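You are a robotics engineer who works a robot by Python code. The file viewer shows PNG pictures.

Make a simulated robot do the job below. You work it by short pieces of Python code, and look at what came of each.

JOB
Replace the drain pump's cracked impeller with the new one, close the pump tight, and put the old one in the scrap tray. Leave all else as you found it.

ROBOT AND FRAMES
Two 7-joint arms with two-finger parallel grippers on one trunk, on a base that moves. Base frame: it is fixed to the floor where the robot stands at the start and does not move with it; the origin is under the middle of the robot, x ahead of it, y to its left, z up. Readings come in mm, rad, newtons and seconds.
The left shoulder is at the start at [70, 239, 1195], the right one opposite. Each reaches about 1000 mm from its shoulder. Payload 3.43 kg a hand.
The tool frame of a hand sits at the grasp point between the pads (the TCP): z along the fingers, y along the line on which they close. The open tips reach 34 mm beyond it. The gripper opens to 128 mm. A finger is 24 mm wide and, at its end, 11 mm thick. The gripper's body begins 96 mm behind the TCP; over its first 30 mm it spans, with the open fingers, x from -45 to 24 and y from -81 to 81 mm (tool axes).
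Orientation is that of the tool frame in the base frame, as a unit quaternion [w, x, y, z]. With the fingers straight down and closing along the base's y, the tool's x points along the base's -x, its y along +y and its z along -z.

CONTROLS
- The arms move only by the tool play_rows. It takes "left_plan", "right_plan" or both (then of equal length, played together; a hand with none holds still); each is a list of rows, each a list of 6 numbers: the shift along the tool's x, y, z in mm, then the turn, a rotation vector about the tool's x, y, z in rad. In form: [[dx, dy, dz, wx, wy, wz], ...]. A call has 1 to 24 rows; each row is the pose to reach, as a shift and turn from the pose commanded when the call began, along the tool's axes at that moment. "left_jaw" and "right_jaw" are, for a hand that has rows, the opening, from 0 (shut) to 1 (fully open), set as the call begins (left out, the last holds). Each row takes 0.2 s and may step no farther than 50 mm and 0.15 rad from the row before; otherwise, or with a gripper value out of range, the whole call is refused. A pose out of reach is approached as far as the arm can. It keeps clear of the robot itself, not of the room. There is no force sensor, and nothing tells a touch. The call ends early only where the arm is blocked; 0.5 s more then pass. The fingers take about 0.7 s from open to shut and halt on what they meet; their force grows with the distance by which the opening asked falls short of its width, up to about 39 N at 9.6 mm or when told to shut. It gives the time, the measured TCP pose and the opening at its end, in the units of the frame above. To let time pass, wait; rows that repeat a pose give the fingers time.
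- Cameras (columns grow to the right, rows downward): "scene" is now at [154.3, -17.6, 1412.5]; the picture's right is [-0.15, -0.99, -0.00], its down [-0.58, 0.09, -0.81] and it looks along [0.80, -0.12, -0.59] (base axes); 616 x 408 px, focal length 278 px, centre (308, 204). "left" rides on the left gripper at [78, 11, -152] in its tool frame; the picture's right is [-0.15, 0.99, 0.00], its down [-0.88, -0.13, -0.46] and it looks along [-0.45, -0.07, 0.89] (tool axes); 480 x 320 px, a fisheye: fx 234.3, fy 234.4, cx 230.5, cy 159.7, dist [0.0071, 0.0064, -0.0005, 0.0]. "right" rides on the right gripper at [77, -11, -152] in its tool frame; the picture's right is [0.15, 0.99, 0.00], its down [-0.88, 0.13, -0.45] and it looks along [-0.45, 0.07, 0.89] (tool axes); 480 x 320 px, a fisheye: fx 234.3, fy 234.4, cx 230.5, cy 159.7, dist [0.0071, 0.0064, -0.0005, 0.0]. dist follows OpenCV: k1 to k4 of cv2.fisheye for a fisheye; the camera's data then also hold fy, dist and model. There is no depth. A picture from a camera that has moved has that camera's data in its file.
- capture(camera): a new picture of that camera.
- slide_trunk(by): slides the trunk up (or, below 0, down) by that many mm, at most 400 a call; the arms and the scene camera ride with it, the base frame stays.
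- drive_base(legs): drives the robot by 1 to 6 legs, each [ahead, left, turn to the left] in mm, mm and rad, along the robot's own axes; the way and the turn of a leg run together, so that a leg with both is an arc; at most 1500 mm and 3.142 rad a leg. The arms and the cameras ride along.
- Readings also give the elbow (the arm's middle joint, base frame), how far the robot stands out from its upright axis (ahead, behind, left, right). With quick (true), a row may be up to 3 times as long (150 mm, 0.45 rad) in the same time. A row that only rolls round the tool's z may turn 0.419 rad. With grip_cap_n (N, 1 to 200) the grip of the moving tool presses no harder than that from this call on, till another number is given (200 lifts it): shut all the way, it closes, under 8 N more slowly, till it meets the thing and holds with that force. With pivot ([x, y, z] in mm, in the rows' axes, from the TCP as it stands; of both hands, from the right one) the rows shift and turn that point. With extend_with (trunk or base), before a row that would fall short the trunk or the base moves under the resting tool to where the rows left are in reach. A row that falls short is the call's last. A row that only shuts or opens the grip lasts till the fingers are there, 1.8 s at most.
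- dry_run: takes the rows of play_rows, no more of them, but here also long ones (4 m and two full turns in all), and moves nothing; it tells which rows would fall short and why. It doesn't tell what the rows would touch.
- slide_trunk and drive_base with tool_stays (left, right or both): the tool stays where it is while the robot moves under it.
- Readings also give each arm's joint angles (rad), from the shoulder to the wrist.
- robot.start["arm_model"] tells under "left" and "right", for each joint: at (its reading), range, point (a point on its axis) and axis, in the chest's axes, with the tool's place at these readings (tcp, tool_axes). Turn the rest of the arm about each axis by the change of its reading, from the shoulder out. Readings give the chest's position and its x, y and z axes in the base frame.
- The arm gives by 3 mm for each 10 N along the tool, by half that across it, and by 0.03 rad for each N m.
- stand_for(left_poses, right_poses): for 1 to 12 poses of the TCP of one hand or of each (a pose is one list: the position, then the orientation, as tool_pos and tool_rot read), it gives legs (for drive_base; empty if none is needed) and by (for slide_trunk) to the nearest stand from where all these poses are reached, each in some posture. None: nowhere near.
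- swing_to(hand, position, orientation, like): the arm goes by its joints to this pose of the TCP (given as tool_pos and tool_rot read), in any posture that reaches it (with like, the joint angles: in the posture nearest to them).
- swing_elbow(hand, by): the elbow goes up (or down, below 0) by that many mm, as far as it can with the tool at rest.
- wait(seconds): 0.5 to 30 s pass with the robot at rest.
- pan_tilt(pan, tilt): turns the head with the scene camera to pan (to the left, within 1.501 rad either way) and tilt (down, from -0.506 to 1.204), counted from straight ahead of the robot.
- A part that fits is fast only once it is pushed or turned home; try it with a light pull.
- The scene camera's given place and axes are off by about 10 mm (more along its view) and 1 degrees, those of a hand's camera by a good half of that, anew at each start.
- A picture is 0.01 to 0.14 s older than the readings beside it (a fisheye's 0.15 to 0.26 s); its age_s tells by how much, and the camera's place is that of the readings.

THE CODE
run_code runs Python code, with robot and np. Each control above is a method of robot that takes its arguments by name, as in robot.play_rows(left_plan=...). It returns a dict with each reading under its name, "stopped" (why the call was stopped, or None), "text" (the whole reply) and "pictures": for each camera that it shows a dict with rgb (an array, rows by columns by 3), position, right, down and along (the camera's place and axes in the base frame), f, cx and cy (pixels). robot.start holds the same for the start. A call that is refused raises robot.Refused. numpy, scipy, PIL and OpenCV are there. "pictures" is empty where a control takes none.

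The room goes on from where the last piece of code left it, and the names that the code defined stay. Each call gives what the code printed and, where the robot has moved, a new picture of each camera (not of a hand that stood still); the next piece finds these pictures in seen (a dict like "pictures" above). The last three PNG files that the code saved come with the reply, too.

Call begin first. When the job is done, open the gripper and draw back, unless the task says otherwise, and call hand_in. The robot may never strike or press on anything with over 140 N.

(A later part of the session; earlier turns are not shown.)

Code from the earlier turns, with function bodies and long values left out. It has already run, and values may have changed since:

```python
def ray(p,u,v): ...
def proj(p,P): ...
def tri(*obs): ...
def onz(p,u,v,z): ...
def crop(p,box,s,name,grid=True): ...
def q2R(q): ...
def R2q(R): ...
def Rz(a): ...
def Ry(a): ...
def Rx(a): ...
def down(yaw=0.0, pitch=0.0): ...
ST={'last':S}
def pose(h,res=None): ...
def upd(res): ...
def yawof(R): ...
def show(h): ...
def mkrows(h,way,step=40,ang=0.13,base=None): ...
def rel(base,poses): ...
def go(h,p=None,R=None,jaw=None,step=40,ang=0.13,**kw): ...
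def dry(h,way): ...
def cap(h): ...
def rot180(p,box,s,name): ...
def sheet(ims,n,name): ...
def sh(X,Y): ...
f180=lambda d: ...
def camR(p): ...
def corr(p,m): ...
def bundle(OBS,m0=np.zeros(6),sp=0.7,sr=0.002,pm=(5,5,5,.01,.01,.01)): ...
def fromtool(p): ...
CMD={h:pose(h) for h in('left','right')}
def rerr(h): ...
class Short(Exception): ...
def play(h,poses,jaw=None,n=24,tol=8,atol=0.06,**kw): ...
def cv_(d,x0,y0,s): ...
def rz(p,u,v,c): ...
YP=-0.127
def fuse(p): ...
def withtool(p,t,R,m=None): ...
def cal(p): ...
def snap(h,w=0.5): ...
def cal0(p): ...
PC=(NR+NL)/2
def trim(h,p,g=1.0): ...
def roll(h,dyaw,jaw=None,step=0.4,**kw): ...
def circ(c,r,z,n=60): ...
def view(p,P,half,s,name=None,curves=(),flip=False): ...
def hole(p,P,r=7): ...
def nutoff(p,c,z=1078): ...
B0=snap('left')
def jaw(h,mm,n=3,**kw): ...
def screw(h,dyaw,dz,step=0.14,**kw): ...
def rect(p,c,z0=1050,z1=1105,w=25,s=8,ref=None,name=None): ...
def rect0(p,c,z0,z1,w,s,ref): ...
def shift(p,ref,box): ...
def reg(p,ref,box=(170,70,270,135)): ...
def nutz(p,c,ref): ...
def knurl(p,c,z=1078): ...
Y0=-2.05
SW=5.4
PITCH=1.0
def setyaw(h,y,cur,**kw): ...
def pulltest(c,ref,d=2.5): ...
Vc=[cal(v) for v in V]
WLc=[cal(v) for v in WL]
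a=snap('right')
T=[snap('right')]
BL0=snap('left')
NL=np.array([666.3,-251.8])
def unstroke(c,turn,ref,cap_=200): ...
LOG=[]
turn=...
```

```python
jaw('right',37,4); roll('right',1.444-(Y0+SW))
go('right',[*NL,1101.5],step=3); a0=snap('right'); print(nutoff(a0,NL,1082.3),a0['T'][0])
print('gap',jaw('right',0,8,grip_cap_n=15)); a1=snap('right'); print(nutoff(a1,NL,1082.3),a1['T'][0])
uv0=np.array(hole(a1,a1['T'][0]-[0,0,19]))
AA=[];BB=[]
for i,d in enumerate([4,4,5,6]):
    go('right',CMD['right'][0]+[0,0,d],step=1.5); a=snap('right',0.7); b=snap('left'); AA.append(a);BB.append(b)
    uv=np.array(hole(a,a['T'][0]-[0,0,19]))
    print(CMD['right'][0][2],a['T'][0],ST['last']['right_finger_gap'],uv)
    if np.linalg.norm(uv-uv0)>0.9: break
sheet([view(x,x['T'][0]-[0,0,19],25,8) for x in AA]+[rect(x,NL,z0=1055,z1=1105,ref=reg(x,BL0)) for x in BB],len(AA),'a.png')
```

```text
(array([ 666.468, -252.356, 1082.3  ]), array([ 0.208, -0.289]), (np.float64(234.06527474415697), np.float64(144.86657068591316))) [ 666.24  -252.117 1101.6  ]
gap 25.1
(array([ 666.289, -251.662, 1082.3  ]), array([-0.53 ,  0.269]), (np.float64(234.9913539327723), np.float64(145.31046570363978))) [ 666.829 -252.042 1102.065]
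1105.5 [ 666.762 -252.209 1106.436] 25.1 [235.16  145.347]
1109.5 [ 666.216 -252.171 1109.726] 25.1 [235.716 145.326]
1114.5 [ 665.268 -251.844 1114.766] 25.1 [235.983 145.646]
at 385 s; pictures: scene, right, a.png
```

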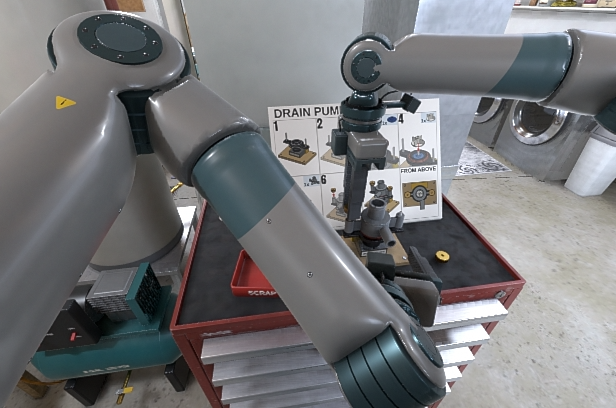

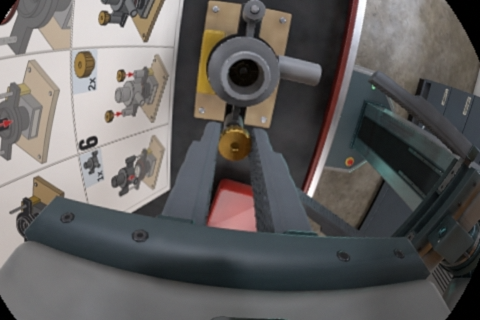

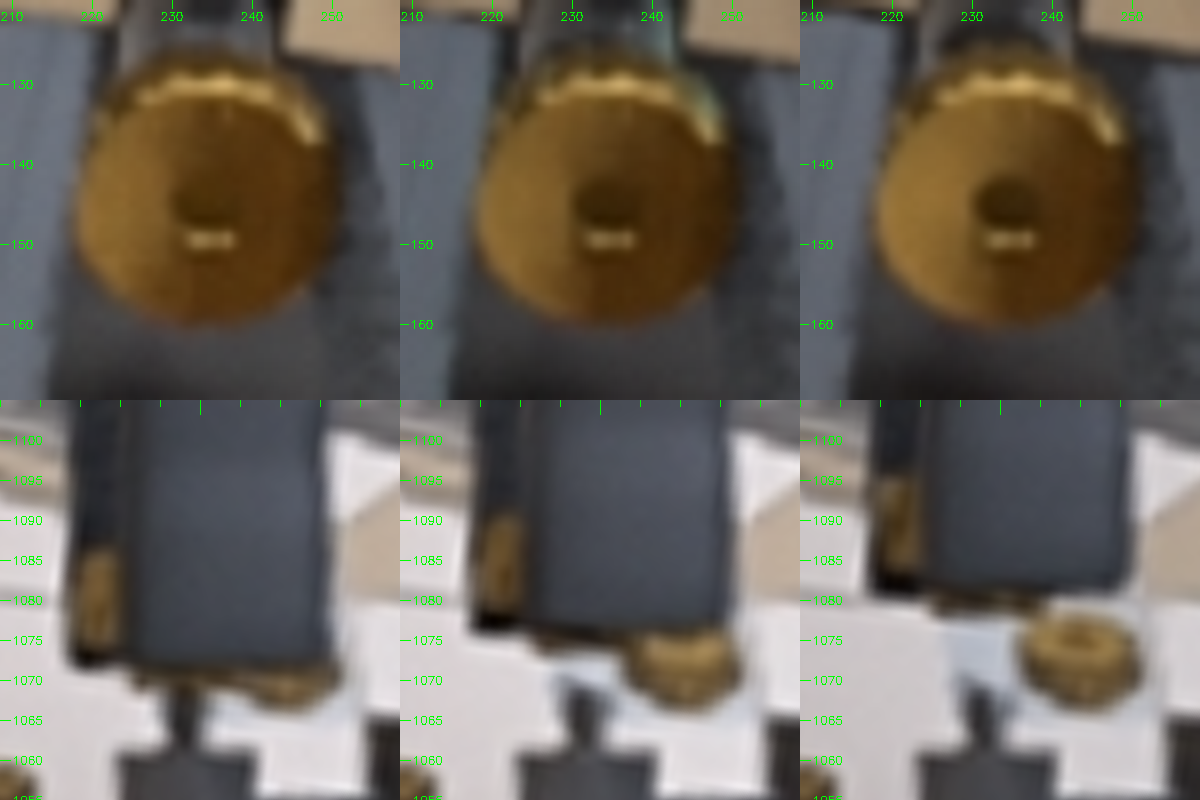

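```python
SP2=np.array([584.,-508])
go('right',[*NL,1155],step=8); print(ST['last']['right_finger_gap'])
go('right',[*SP2,1150],step=25); go('right',[*SP2,1012],step=15); a=snap('right'); print(a['T'][0],ST['last']['right_finger_gap']); show('right')
for z in (1001,998.5,996.5):
    go('right',[*SP2,z],step=2); a=snap('right'); print(z,a['T'][0],ST['last']['right_finger_gap'],np.array(hole(a,a['T'][0]-[0,0,19])))
jaw('right',40,5); go('right',[*SP2,1030],step=10); a2=snap('right'); print(nutoff(a2,SP2,978.5))
go('right',[*SP2,1160]); go('right',[*PC,1165],jaw=60/128); roll('right',YP-1.444); H0=snap('right'); HB0=snap('left'); show('right')
sheet([view(a2,[*SP2,978],60,6),view(H0,[*PC,1066],70,6)],2,'a.png')
```

```text
25.1
[ 584.512 -507.83  1011.868] 25.0
right t 392.3 pos [ 584.3 -507.5 1012. ] yaw 1.443 z [-0.003  0.    -1.   ] gap 25.0 err [0.3 0.5 0. ] q [1.895, 1.169, -1.843, 1.958, 1.695, -1.55, -0.796]
1001 [ 582.944 -508.194  999.761] 25.0 [234.413 145.255]
998.5 [ 583.591 -507.346  998.487] 25.0 [234.405 145.262]
996.5 [ 584.725 -508.333  996.541] 25.0 [234.411 145.266]
(array([ 584.255, -508.954,  978.5  ]), array([-0.726,  0.139]), (np.float64(235.1182547646767), np.float64(130.87592778418943)))
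right t 405.9 pos [ 659.7 -303.7 1166.1] yaw -0.132 z [-0.004  0.004 -1.   ] gap 60.4 err [0.2 1.3 1.1] q [2.201, 0.641, -1.93, 1.756, 2.063, -1.527, 1.019]
at 406 s; pictures: scene, right, a.png
```

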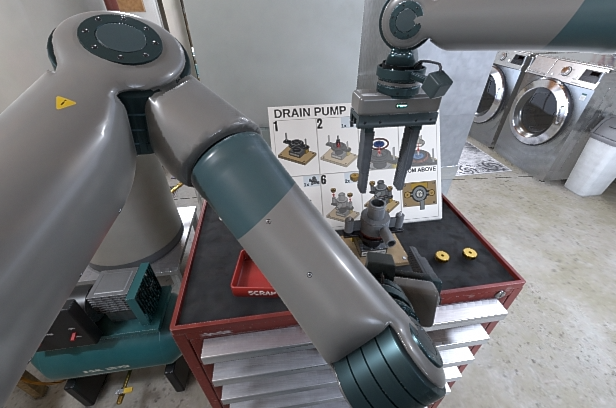

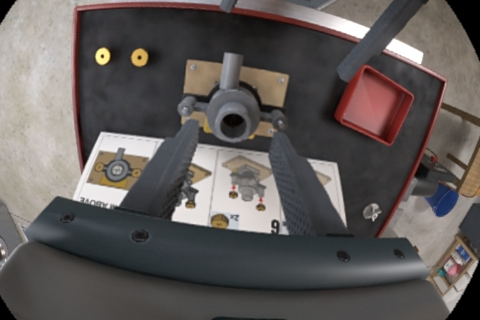

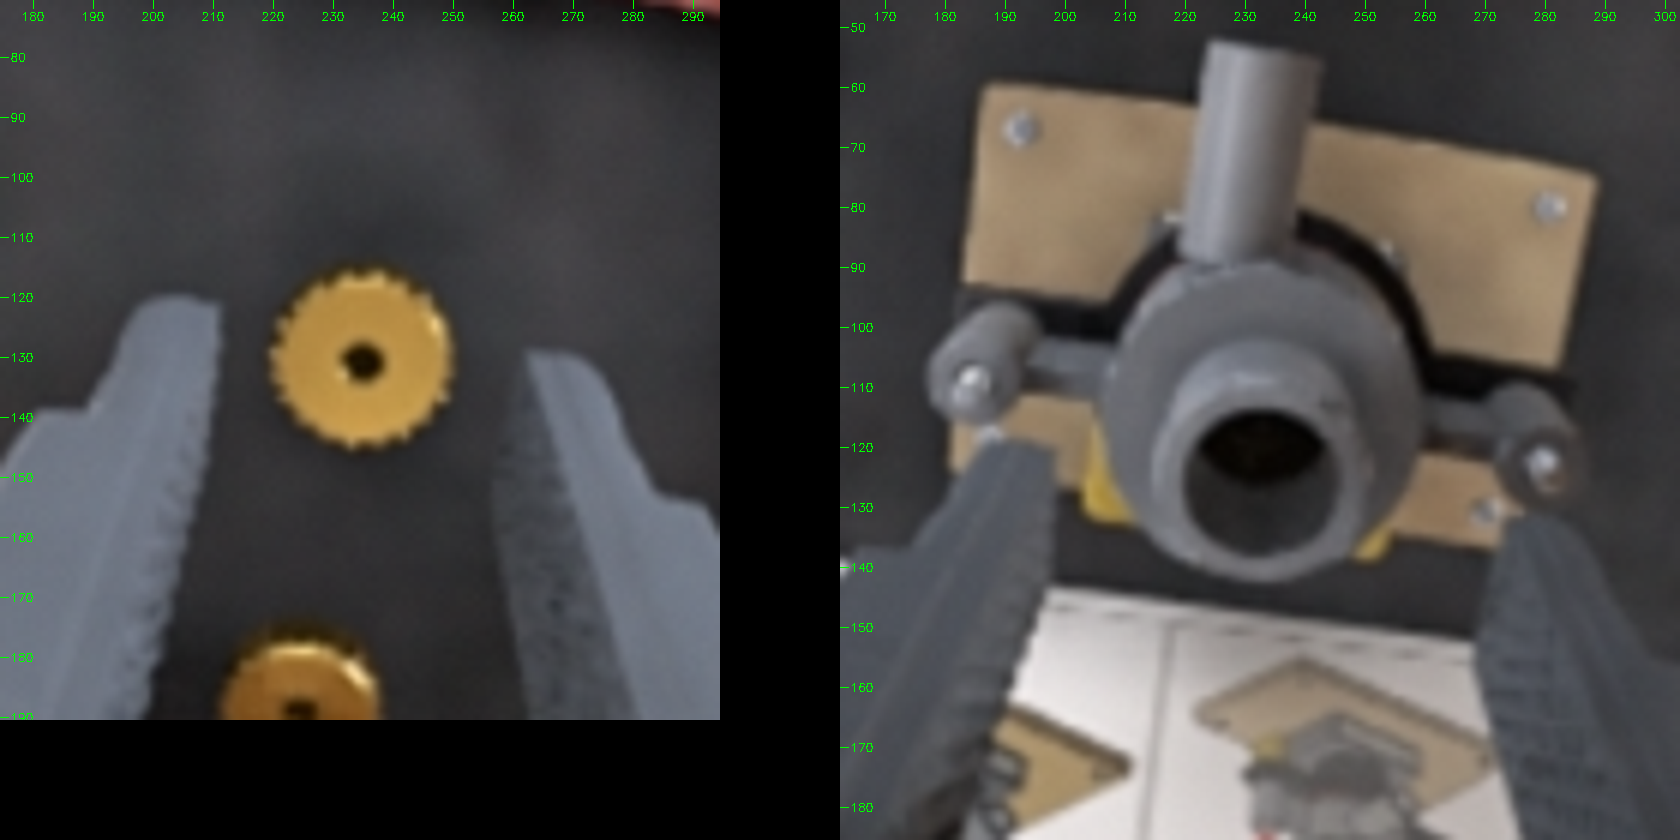

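```python
PC=np.array([659.3,-305.1])
print(onz(H0,162+(1262-840)/6-.5,45+482/6-.5,1097),H0['T'][0],proj(H0,[*PC,1066]))
roll('right',1.444-YP); go('right',[*PC,1135],jaw=50/128,step=10); a=snap('right'); print(a['T'][0])
go('right',[*PC,1103.5],step=8); H1=snap('right'); print(H1['T'][0])
print('gap',jaw('right',0,8,grip_cap_n=28)); H2=snap('right'); HB2=snap('left'); print(H2['T'][0]); show('right')
go('right',[*PC,1109.5],step=1.5); H3=snap('right'); HB3=snap('left'); print(H3['T'][0])
sheet([view(H1,[*PC,1080],70,5,None,[circ(PC,17,1097)]),view(H2,[*PC,1080],70,5),view(H3,[*PC,1080],70,5)],3,'a.png')
sheet([rect(x,PC,z0=1005,z1=1125,w=70,s=6,ref=reg(x,B0,(150,30,280,100))) for x in (HB2,HB3)],2,'b.png')
```

```text
[ 658.499 -306.461 1097.   ] [ 658.639 -304.294 1166.376] [233.225 116.748]
[ 658.449 -304.04  1135.667]
[ 658.57  -305.822 1103.626]
gap 32.3
[ 658.679 -305.697 1103.134]
right t 414.6 pos [ 657.6 -305.2 1103.4] yaw 1.445 z [ 0.006  0.002 -1.   ] gap 32.3 err [-1.7 -0.1 -0.1] q [1.979, 0.698, -1.754, 1.84, 1.885, -1.566, -0.456]
[ 659.688 -304.457 1110.354]
at 417 s; pictures: scene, right, b.png
```

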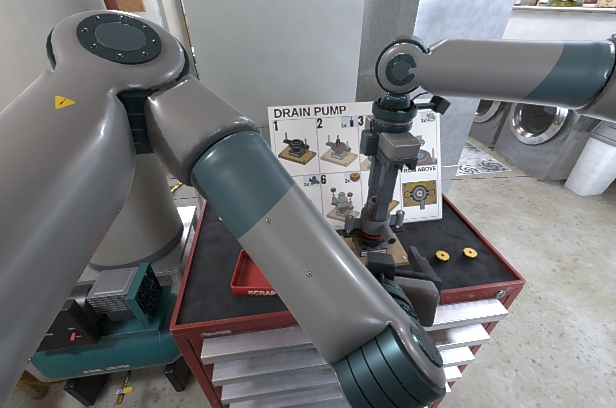

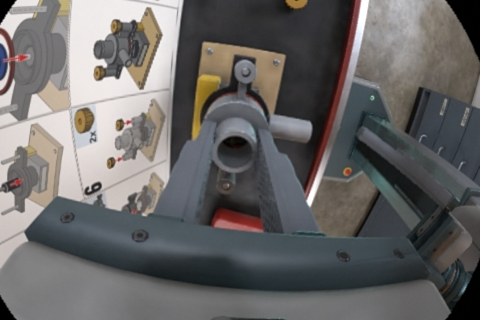

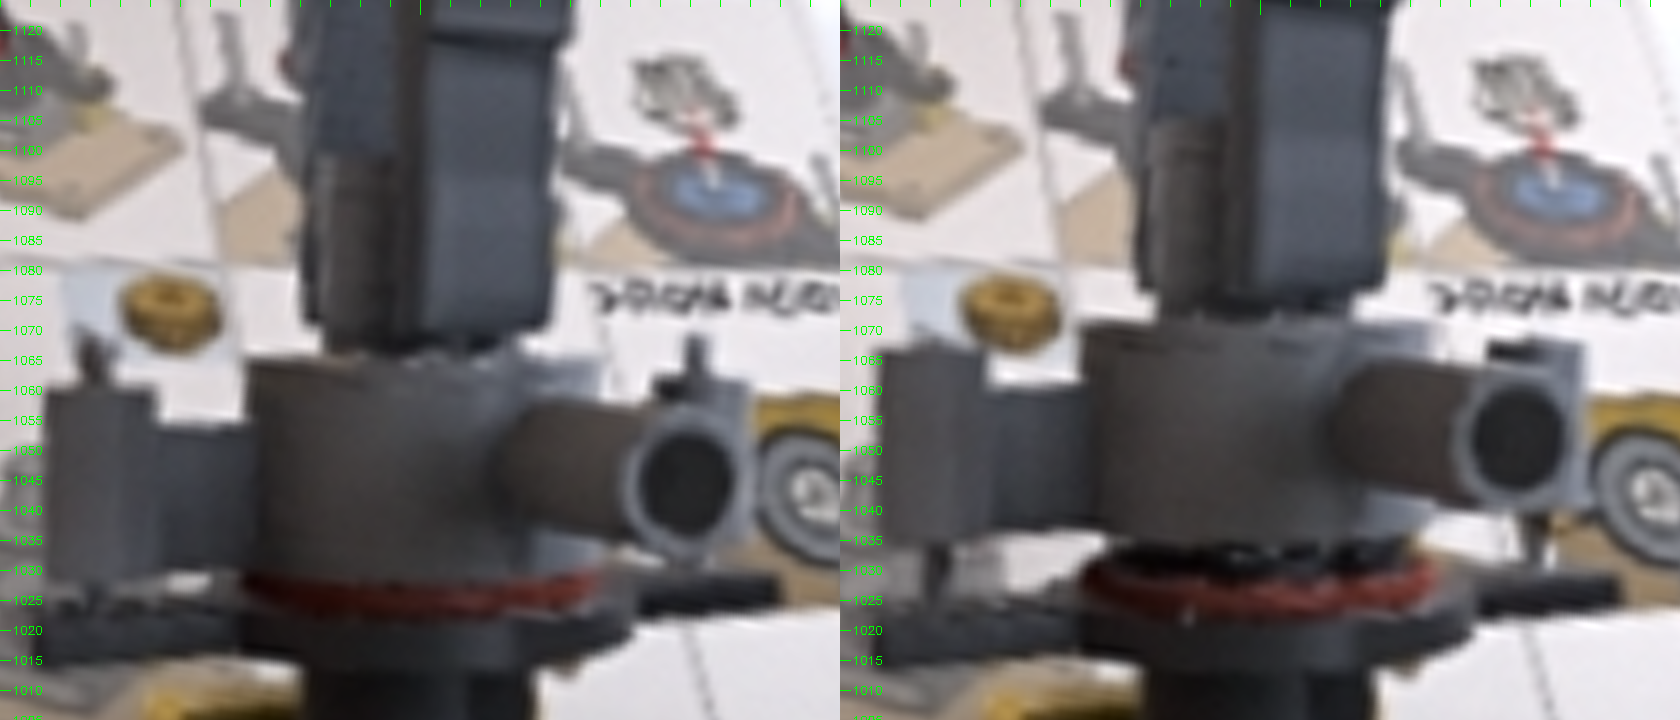

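```python
HREF={}
for z in (1125,1140,1150,1170):
    go('right',[*PC,z],step=3); a=snap('right'); b=snap('left'); HREF[z]=(a,b); print(z,a['T'][0],ST['last']['right_finger_gap'])
sheet([rect(HREF[z][1],PC,z0=1005,z1=1135,w=70,s=6,ref=reg(HREF[z][1],B0,(150,30,280,100))) for z in HREF],2,'b.png')
sheet([crop(HREF[z][0],(170,30,330,210),4,None) for z in (1150,1170)]+[crop(H2,(170,30,330,210),4,None)],3,'a.png')
```

```text
1125 [ 658.961 -304.113 1124.427] 32.3
1140 [ 659.266 -304.691 1140.164] 32.3
1150 [ 660.396 -304.011 1150.102] 32.3
1170 [ 658.977 -304.507 1170.803] 32.3
at 427 s; pictures: scene, right, b.png, a.png
```

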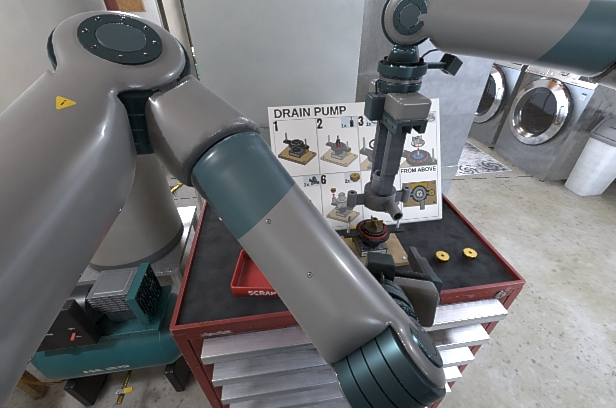

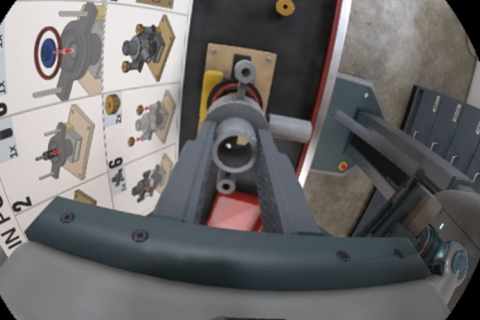

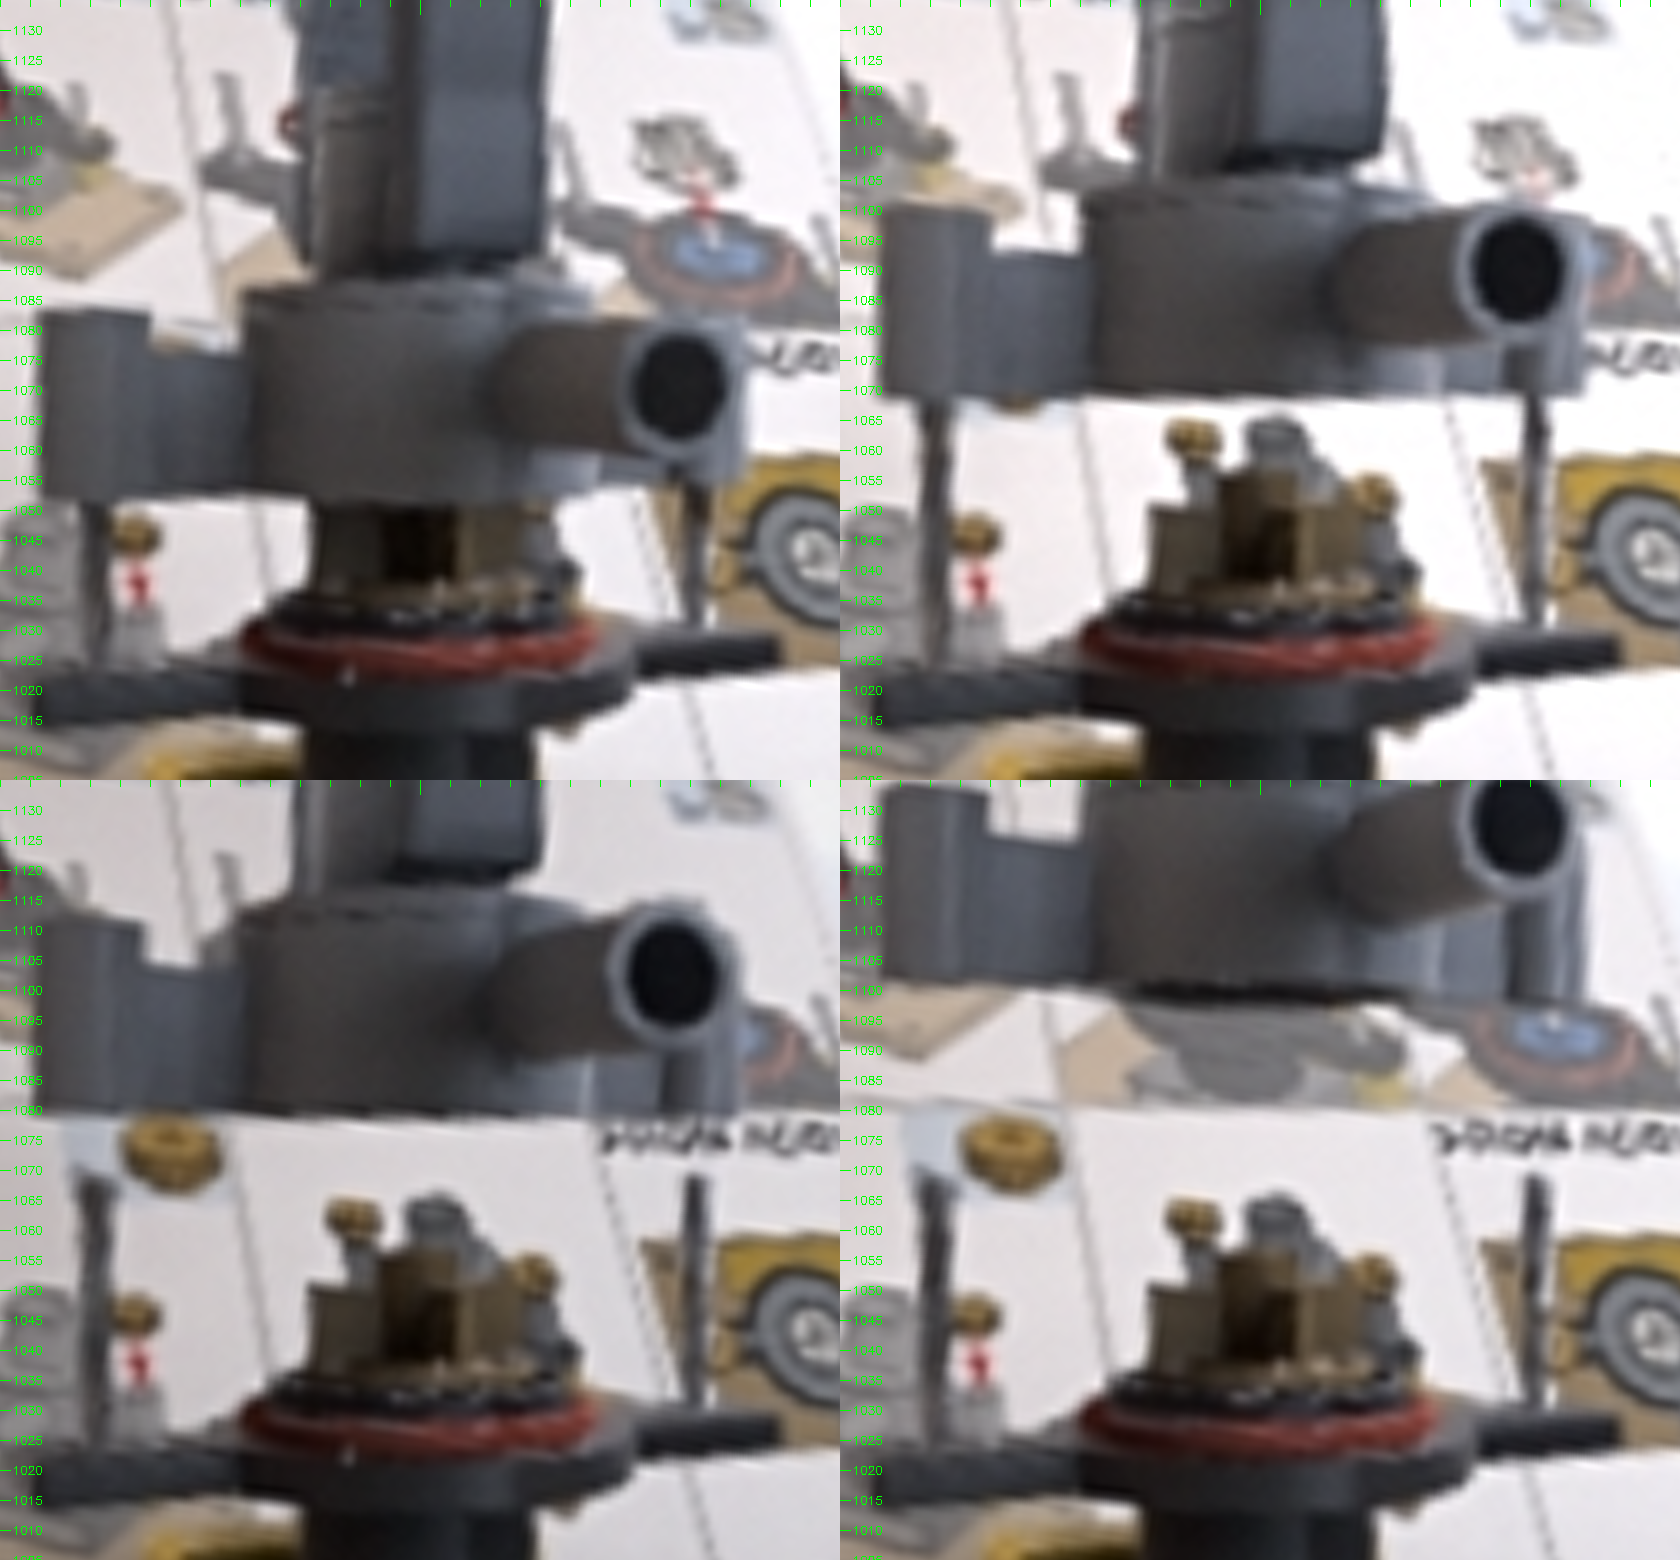

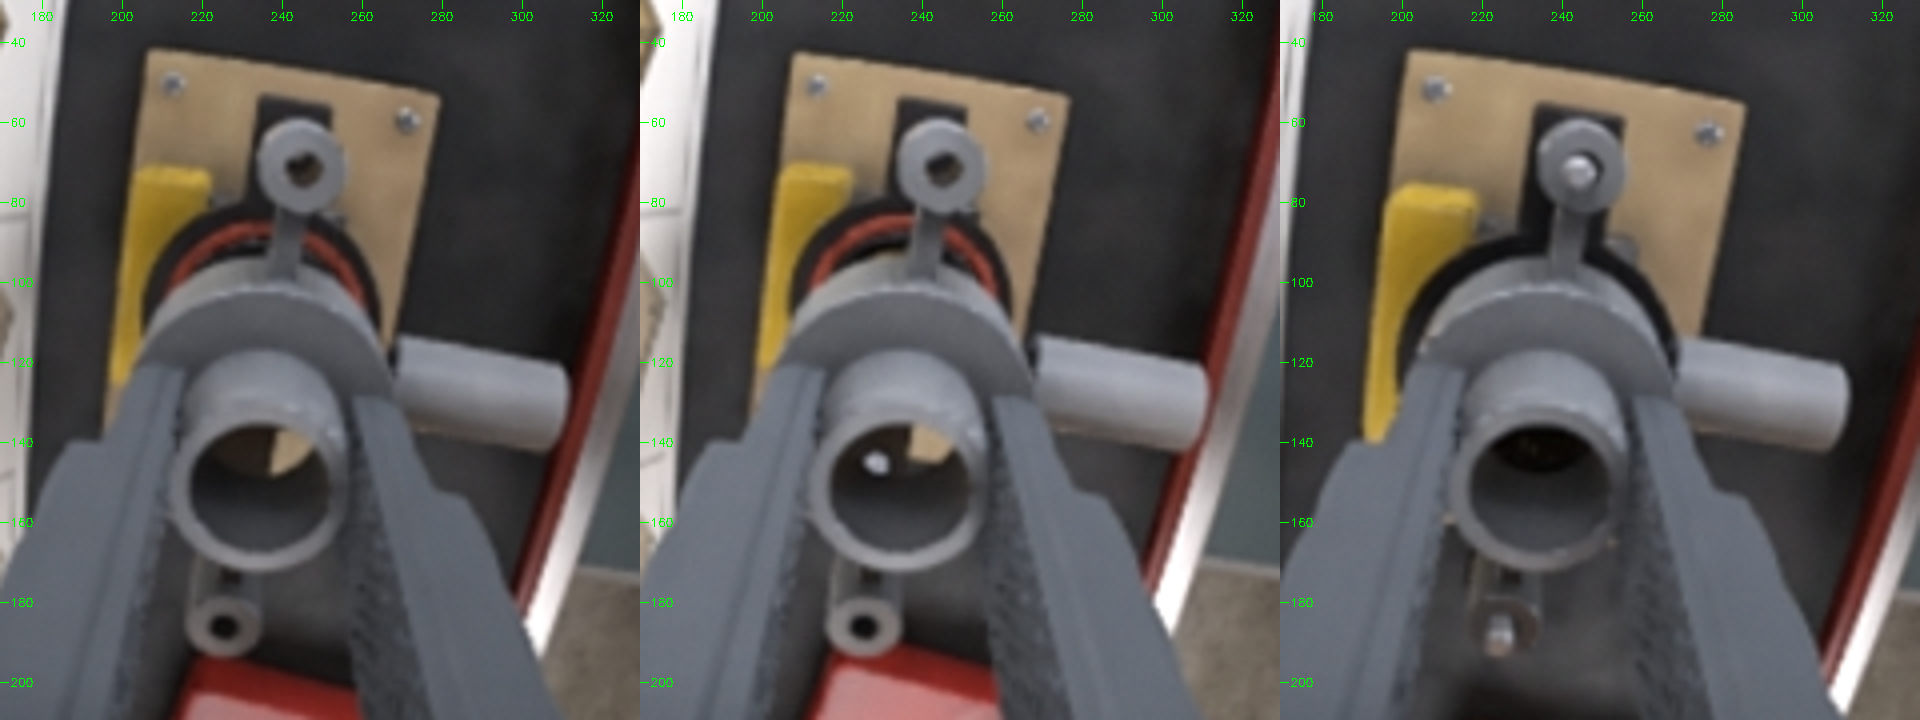

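```python
U=np.array([np.cos(YP),np.sin(YP)]);Vv=np.array([-np.sin(YP),np.cos(YP)])
uv_=lambda P:np.array([(P[:2]-PC)@U,(P[:2]-PC)@Vv])
xy_=lambda u,v:PC+u*U+v*Vv
print('outlet',[uv_(onz(H0,163+(x-840)/6-.5,46+y/6-.5,1045)) for x,y in [(1208,40),(1322,60)]])
print('cardBR',tri((Vc[0],*sh(100,503)),(WLc[0],*sh(125,591)),(WLc[5],130+87/6-.5,733/6-.5)))
cb=onz(Vc[0],*sh(100,503),964); print(uv_(cb),uv_(np.array([764,-118.])))
print('rim',[uv_(onz(H0,u,v,968)) for u,v in [(77,10),(76,60),(78,120)]])
n1,n2=uv_(np.array([592.1,-445.3])),uv_(np.array([584.3,-509]));print(n1,n2)
def hpts(u,v,a):
    P=[circ((0,0),30,0,24)[:,:2],circ((0,54),9,0,12)[:,:2],circ((0,-54),9,0,12)[:,:2],np.array([(x,y) for x in np.linspace(-72,-25,8) for y in(-17,5)]+[(-72,-6)])]
    return np.vstack(P)@Rz(a)[:2,:2].T+[u,v]
best=[]
for a in np.arange(-0.8,0.81,0.1):
  for u in range(0,50,2):
    for v in range(-210,-130,3):
        P=hpts(u,v,a); c=min(np.linalg.norm(P-n1,axis=1).min()-13.5,np.linalg.norm(P-n2,axis=1).min()-13.5,76-P[:,0].max(),-76-P[:,1].max(),P[:,1].min()+268)
        best.append((round(c,1),round(a,1),u,v))
best.sort(reverse=True);print(best[:8],[b for b in best if abs(b[1])<0.01][:3])
```

```text
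outlet [array([-67.902, -20.506]), array([-67.207,   0.935])]
cardBR (array([ 677.08 , -421.803, 1038.817]), [15.4, 20.8, 35.2])
[  84.096 -133.023] [ 80.159 198.854]
rim [array([-128.278, -271.876]), array([ -43.328, -269.071]), array([  63.584, -270.575])]
[ -48.901 -147.582] [ -48.57  -211.757]
[(np.float64(14.7), np.float64(-0.7), 16, -141), (np.float64(14.7), np.float64(-0.7), 14, -141), (np.float64(14.3), np.float64(-0.7), 18, -141), (np.float64(14.3), np.float64(-0.7), 18, -144), (np.float64(14.1), np.float64(0.4), 32, -150), (np.float64(14.1), np.float64(-0.7), 16, -144), (np.float64(13.9), np.float64(-0.7), 12, -141), (np.float64(13.9), np.float64(-0.8), 14, -147)] [(np.float64(10.0), np.float64(-0.0), 36, -174), (np.float64(9.8), np.float64(-0.0), 34, -174), (np.float64(9.0), np.float64(-0.0), 36, -171)]
at 427 s; pictures: none, as the robot has not moved
```

```python
HS=xy_(36,-171); print(HS)
go('right',[*HS,1170],step=25); go('right',[*HS,1075],step=12); a=snap('right'); b=snap('left')
for z in (1040,1036,1033,1031):
    go('right',[*HS,z],step=5 if z==1040 else 2); a=snap('right'); print(z,a['T'][0],ST['last']['right_finger_gap'])
b=snap('left'); H5=a
sheet([crop(a,(140,0,360,220),4,None),view(b,[*HS,1000],55,8,flip=True)],2,'a.png')
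```

```text
[ 673.351 -479.283]
1040 [ 674.025 -479.66  1039.077] 32.3
1036 [ 673.851 -480.882 1035.665] 32.3
1033 [ 674.487 -478.919 1033.121] 32.3
1031 [ 672.983 -479.695 1033.086] 32.3
at 439 s; pictures: scene, right, a.png
```

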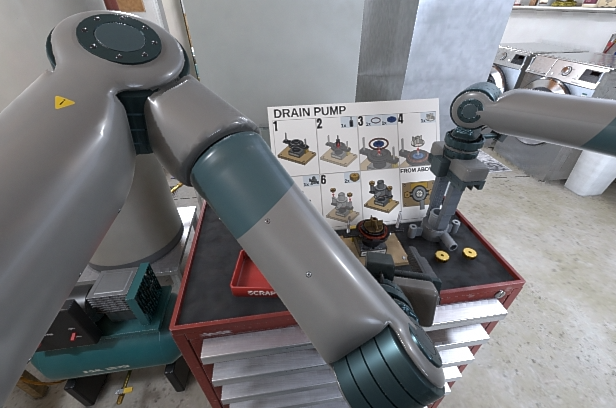

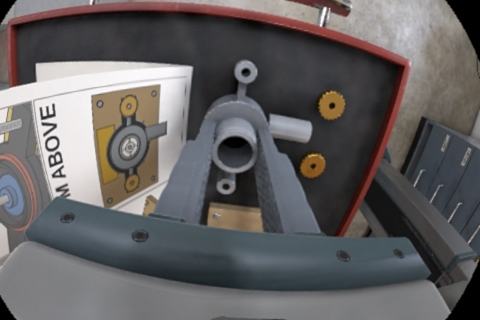

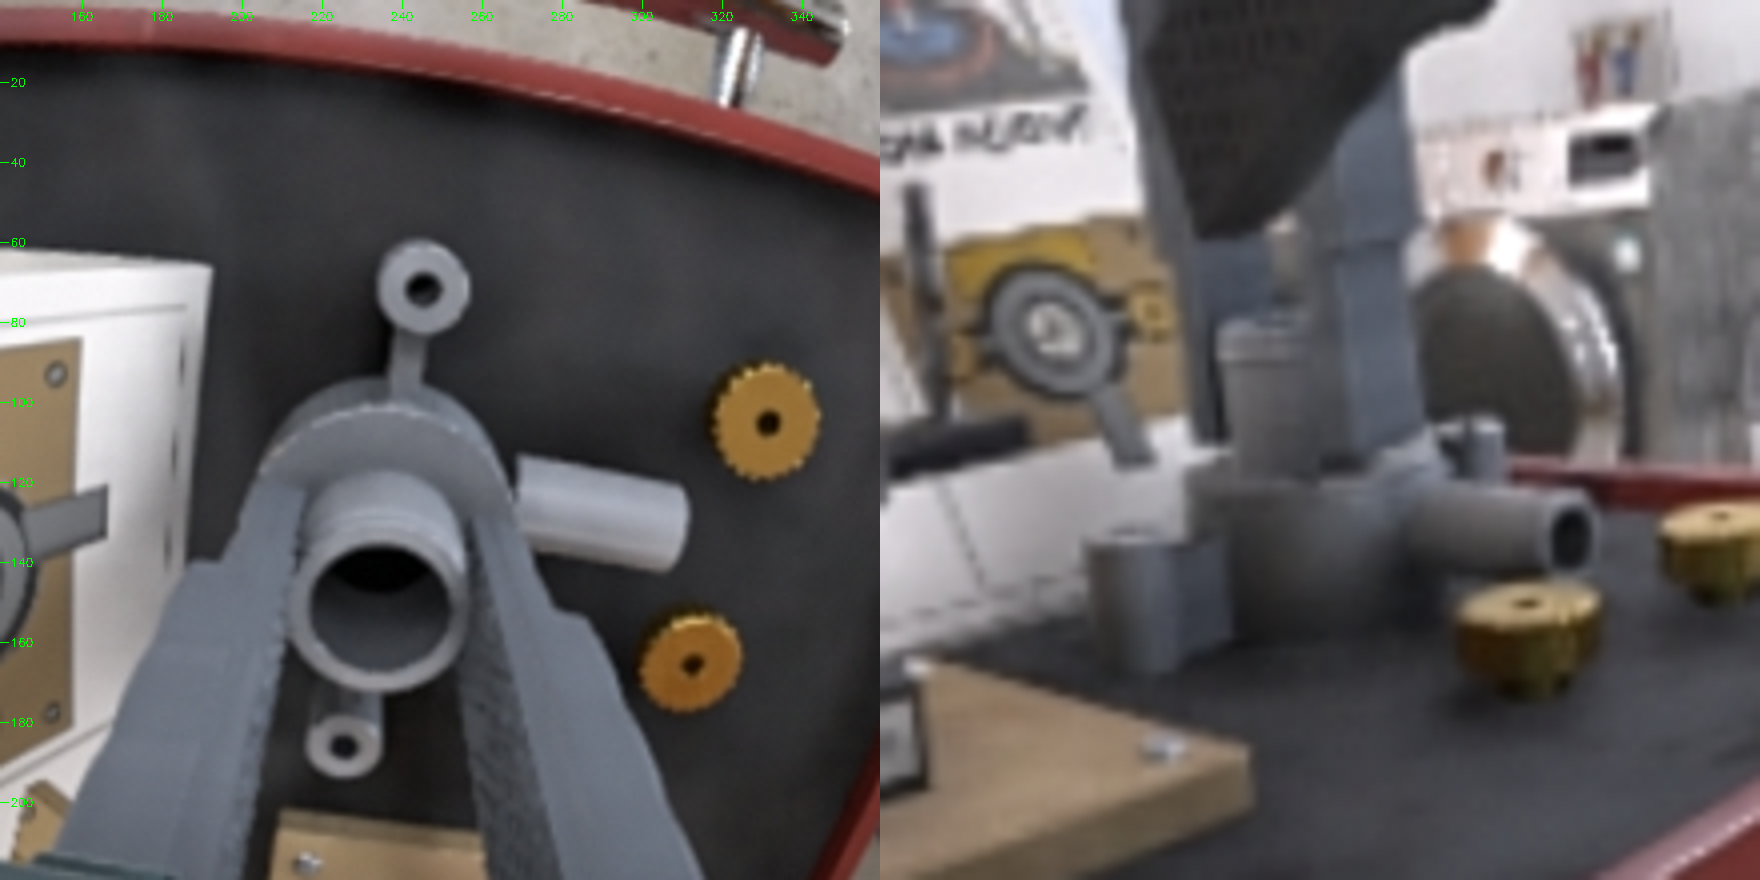

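```python
go('right',[*HS,1032.7]); jaw('right',48,5); H6=snap('right')
go('right',[*HS,1075],step=8); go('right',[*HS,1150],step=25)
go('right',[*PC,1150],jaw=60/128); go('right',[*PC,1112],step=12)
I0=[snap('right')]; IB0=snap('left')
for dy in (-1.571,-1.571):
    roll('right',dy); I0.append(snap('right'))
show('right')
sheet([view(x,[*PC,1045],35,9) for x in I0],3,'a.png')
```

```text
right t 451.4 pos [ 659.  -304.8 1112.5] yaw -1.695 z [-0.001  0.004 -1.   ] gap 60.3 err [-0.3  0.3  0.5] q [2.246, 0.613, -2.133, 1.82, 2.073, -1.332, 2.562]
at 451 s; pictures: scene, right, a.png
```

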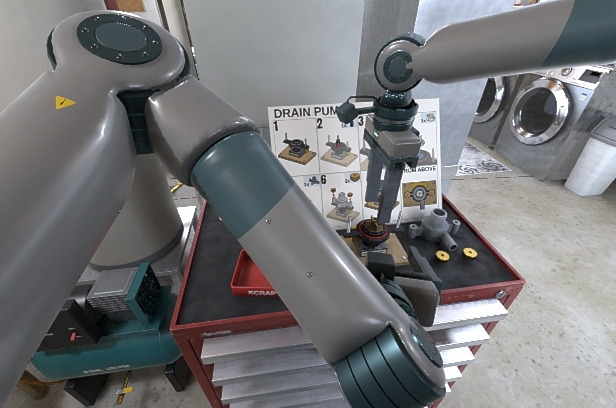

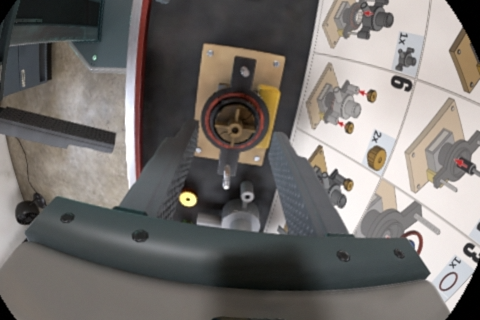

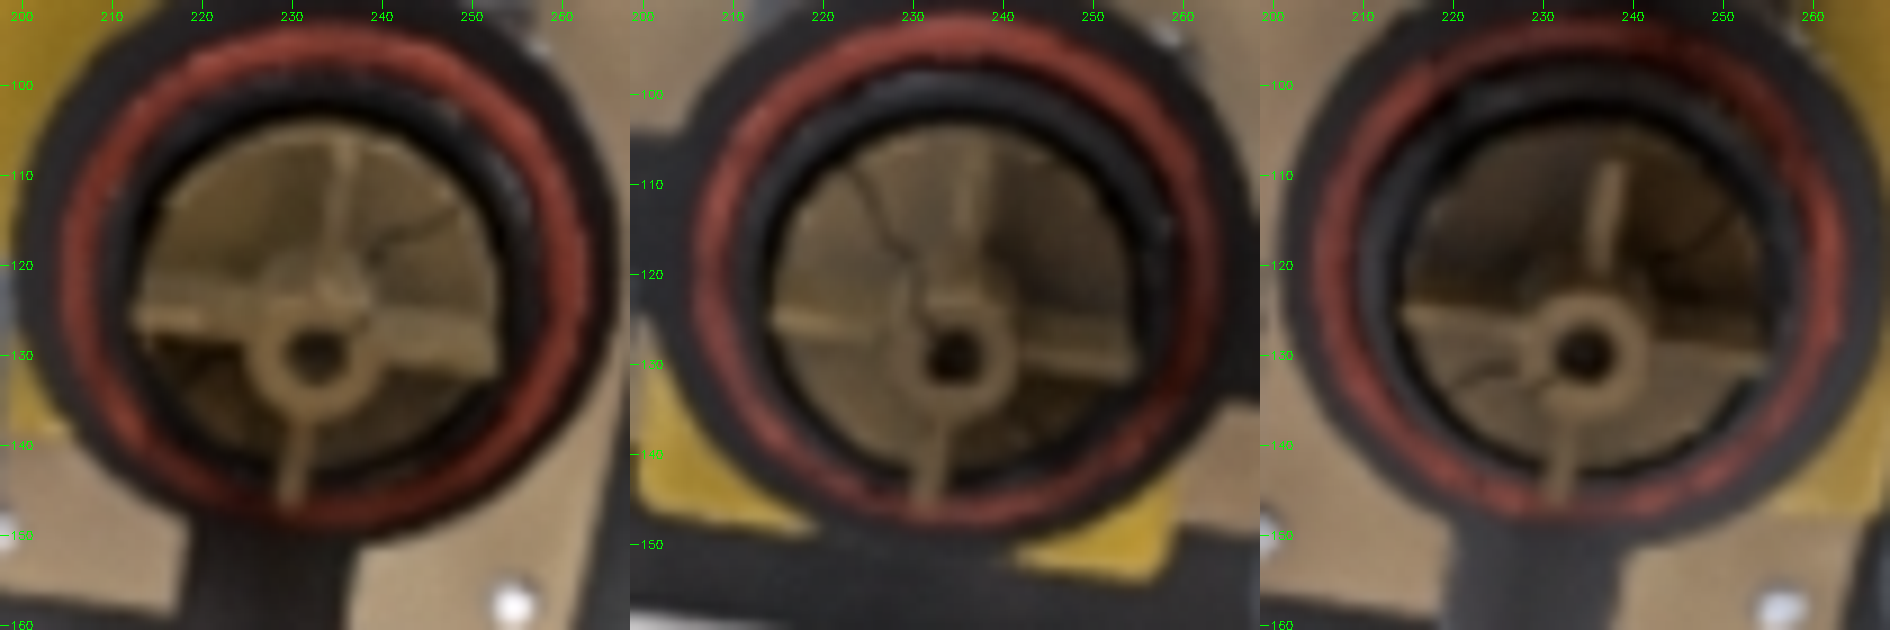

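```python
def vpx(p,P,half,s,X,Y):
    u,v=proj(p,P); return int(u-half)+X/s-.5,int(v-half)+Y/s-.5
c0=[*PC,1045]
hub=tri((I0[0],*vpx(I0[0],c0,35,9,316,355)),(I0[1],*vpx(I0[1],c0,35,9,955-630,358)),(I0[2],*vpx(I0[2],c0,35,9,1585-1260,355)));print(hub)
for i,pts in enumerate([[(132,321),(498,368),(345,145),(290,505)],[(772-630,317),(1135-630,368),(978-630,145),(926-630,512)],[(1402-1260,312),(1762-1260,365),(1615-1260,163),(1558-1260,502)]]):
    Q=[onz(I0[i],*vpx(I0[i],c0,35,9,*q),1050.5) for q in pts]
    print([uv_(q).round(1) for q in Q], np.arctan2(*(Q[0]-Q[1])[1::-1])%(np.pi/2)-np.pi/2,np.arctan2(*(Q[2]-Q[3])[1::-1])%(np.pi/2)-np.pi/2)
roll('right',1.571,jaw=48/128); go('right',[*PC,1095],step=8); go('right',[*PC,1070.8],step=5); J0=snap('right'); JB0=snap('left'); print(J0['T'][0])
print('gap',jaw('right',0,8,grip_cap_n=25)); J1=snap('right'); JB1=snap('left'); print(J1['T'][0])
go('right',[*PC,1073.8],step=1); J2=snap('right'); JB2=snap('left'); print(J2['T'][0],ST['last']['right_finger_gap'])
rb=lambda x,z0=1015,z1=1085,w=35,s=8:rect(x,PC,z0=z0,z1=z1,w=w,s=s,ref=reg(x,B0,(150,30,280,100)))
sheet([view(x,x['T'][0]-[0,0,20],35,8) for x in (J0,J1,J2)]+[rb(x) for x in (JB0,JB1,JB2)],3,'a.png')
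```

```text
(array([ 659.5  , -304.809, 1055.729]), [0.5, 0.1, 0.4])
[array([20.3,  1.3]), array([-19.1,   0.6]), array([  0.9, -21.1]), array([ 0.6, 19.9])] -0.10986734280274946 -0.11932418374687681
[array([  0.2, -19. ]), array([-0. , 19.8]), array([-21.4,  -0.5]), array([20. ,  0.4])] -0.12023190564113118 -0.10461275022301475
[array([-19.7,   0.1]), array([18.8,  0.3]), array([-0.2, 19.5]), array([ -0.2, -18.8])] -0.12418521257526827 -0.12777537232659575
[ 658.639 -304.811 1071.803]
gap 37.3
[ 658.538 -305.484 1071.406]
[ 659.223 -304.719 1074.373] 37.3
at 461 s; pictures: scene, right, a.png
```

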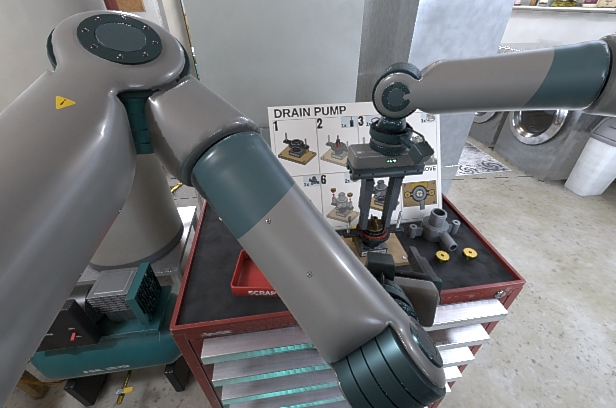

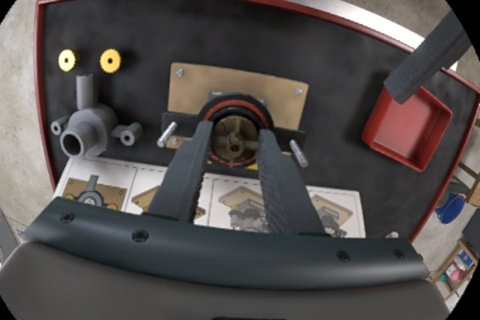

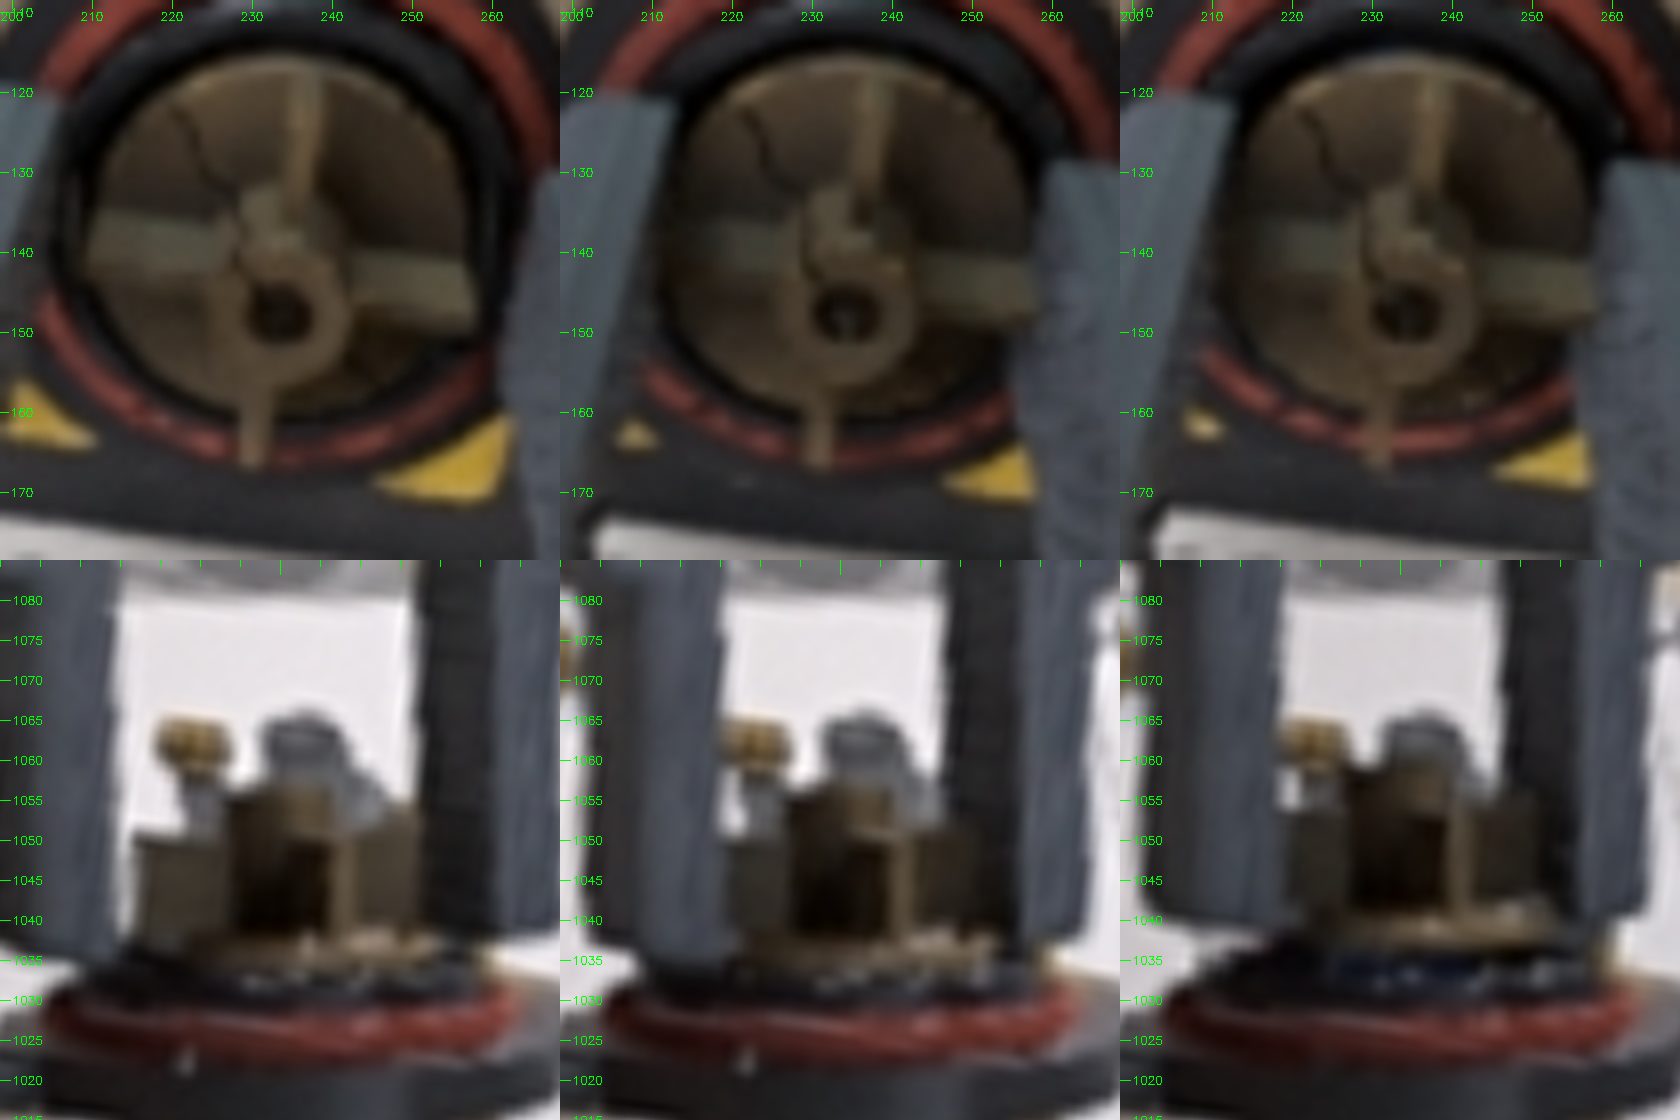

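```python
JREF={}
for z in (1080,1088,1096,1112):
    go('right',[*PC,z],step=2); a=snap('right'); b=snap('left'); JREF[z]=(a,b); print(z,a['T'][0],ST['last']['right_finger_gap'])
sheet([rb(JREF[z][1],1015,1105,28) for z in JREF],4,'a.png')
```

```text
1080 [ 659.206 -304.978 1081.044] 37.3
1088 [ 659.667 -304.614 1088.394] 37.3
1096 [ 658.995 -303.664 1095.512] 37.3
1112 [ 659.152 -305.493 1112.492] 37.3
at 471 s; pictures: scene, right, a.png
```

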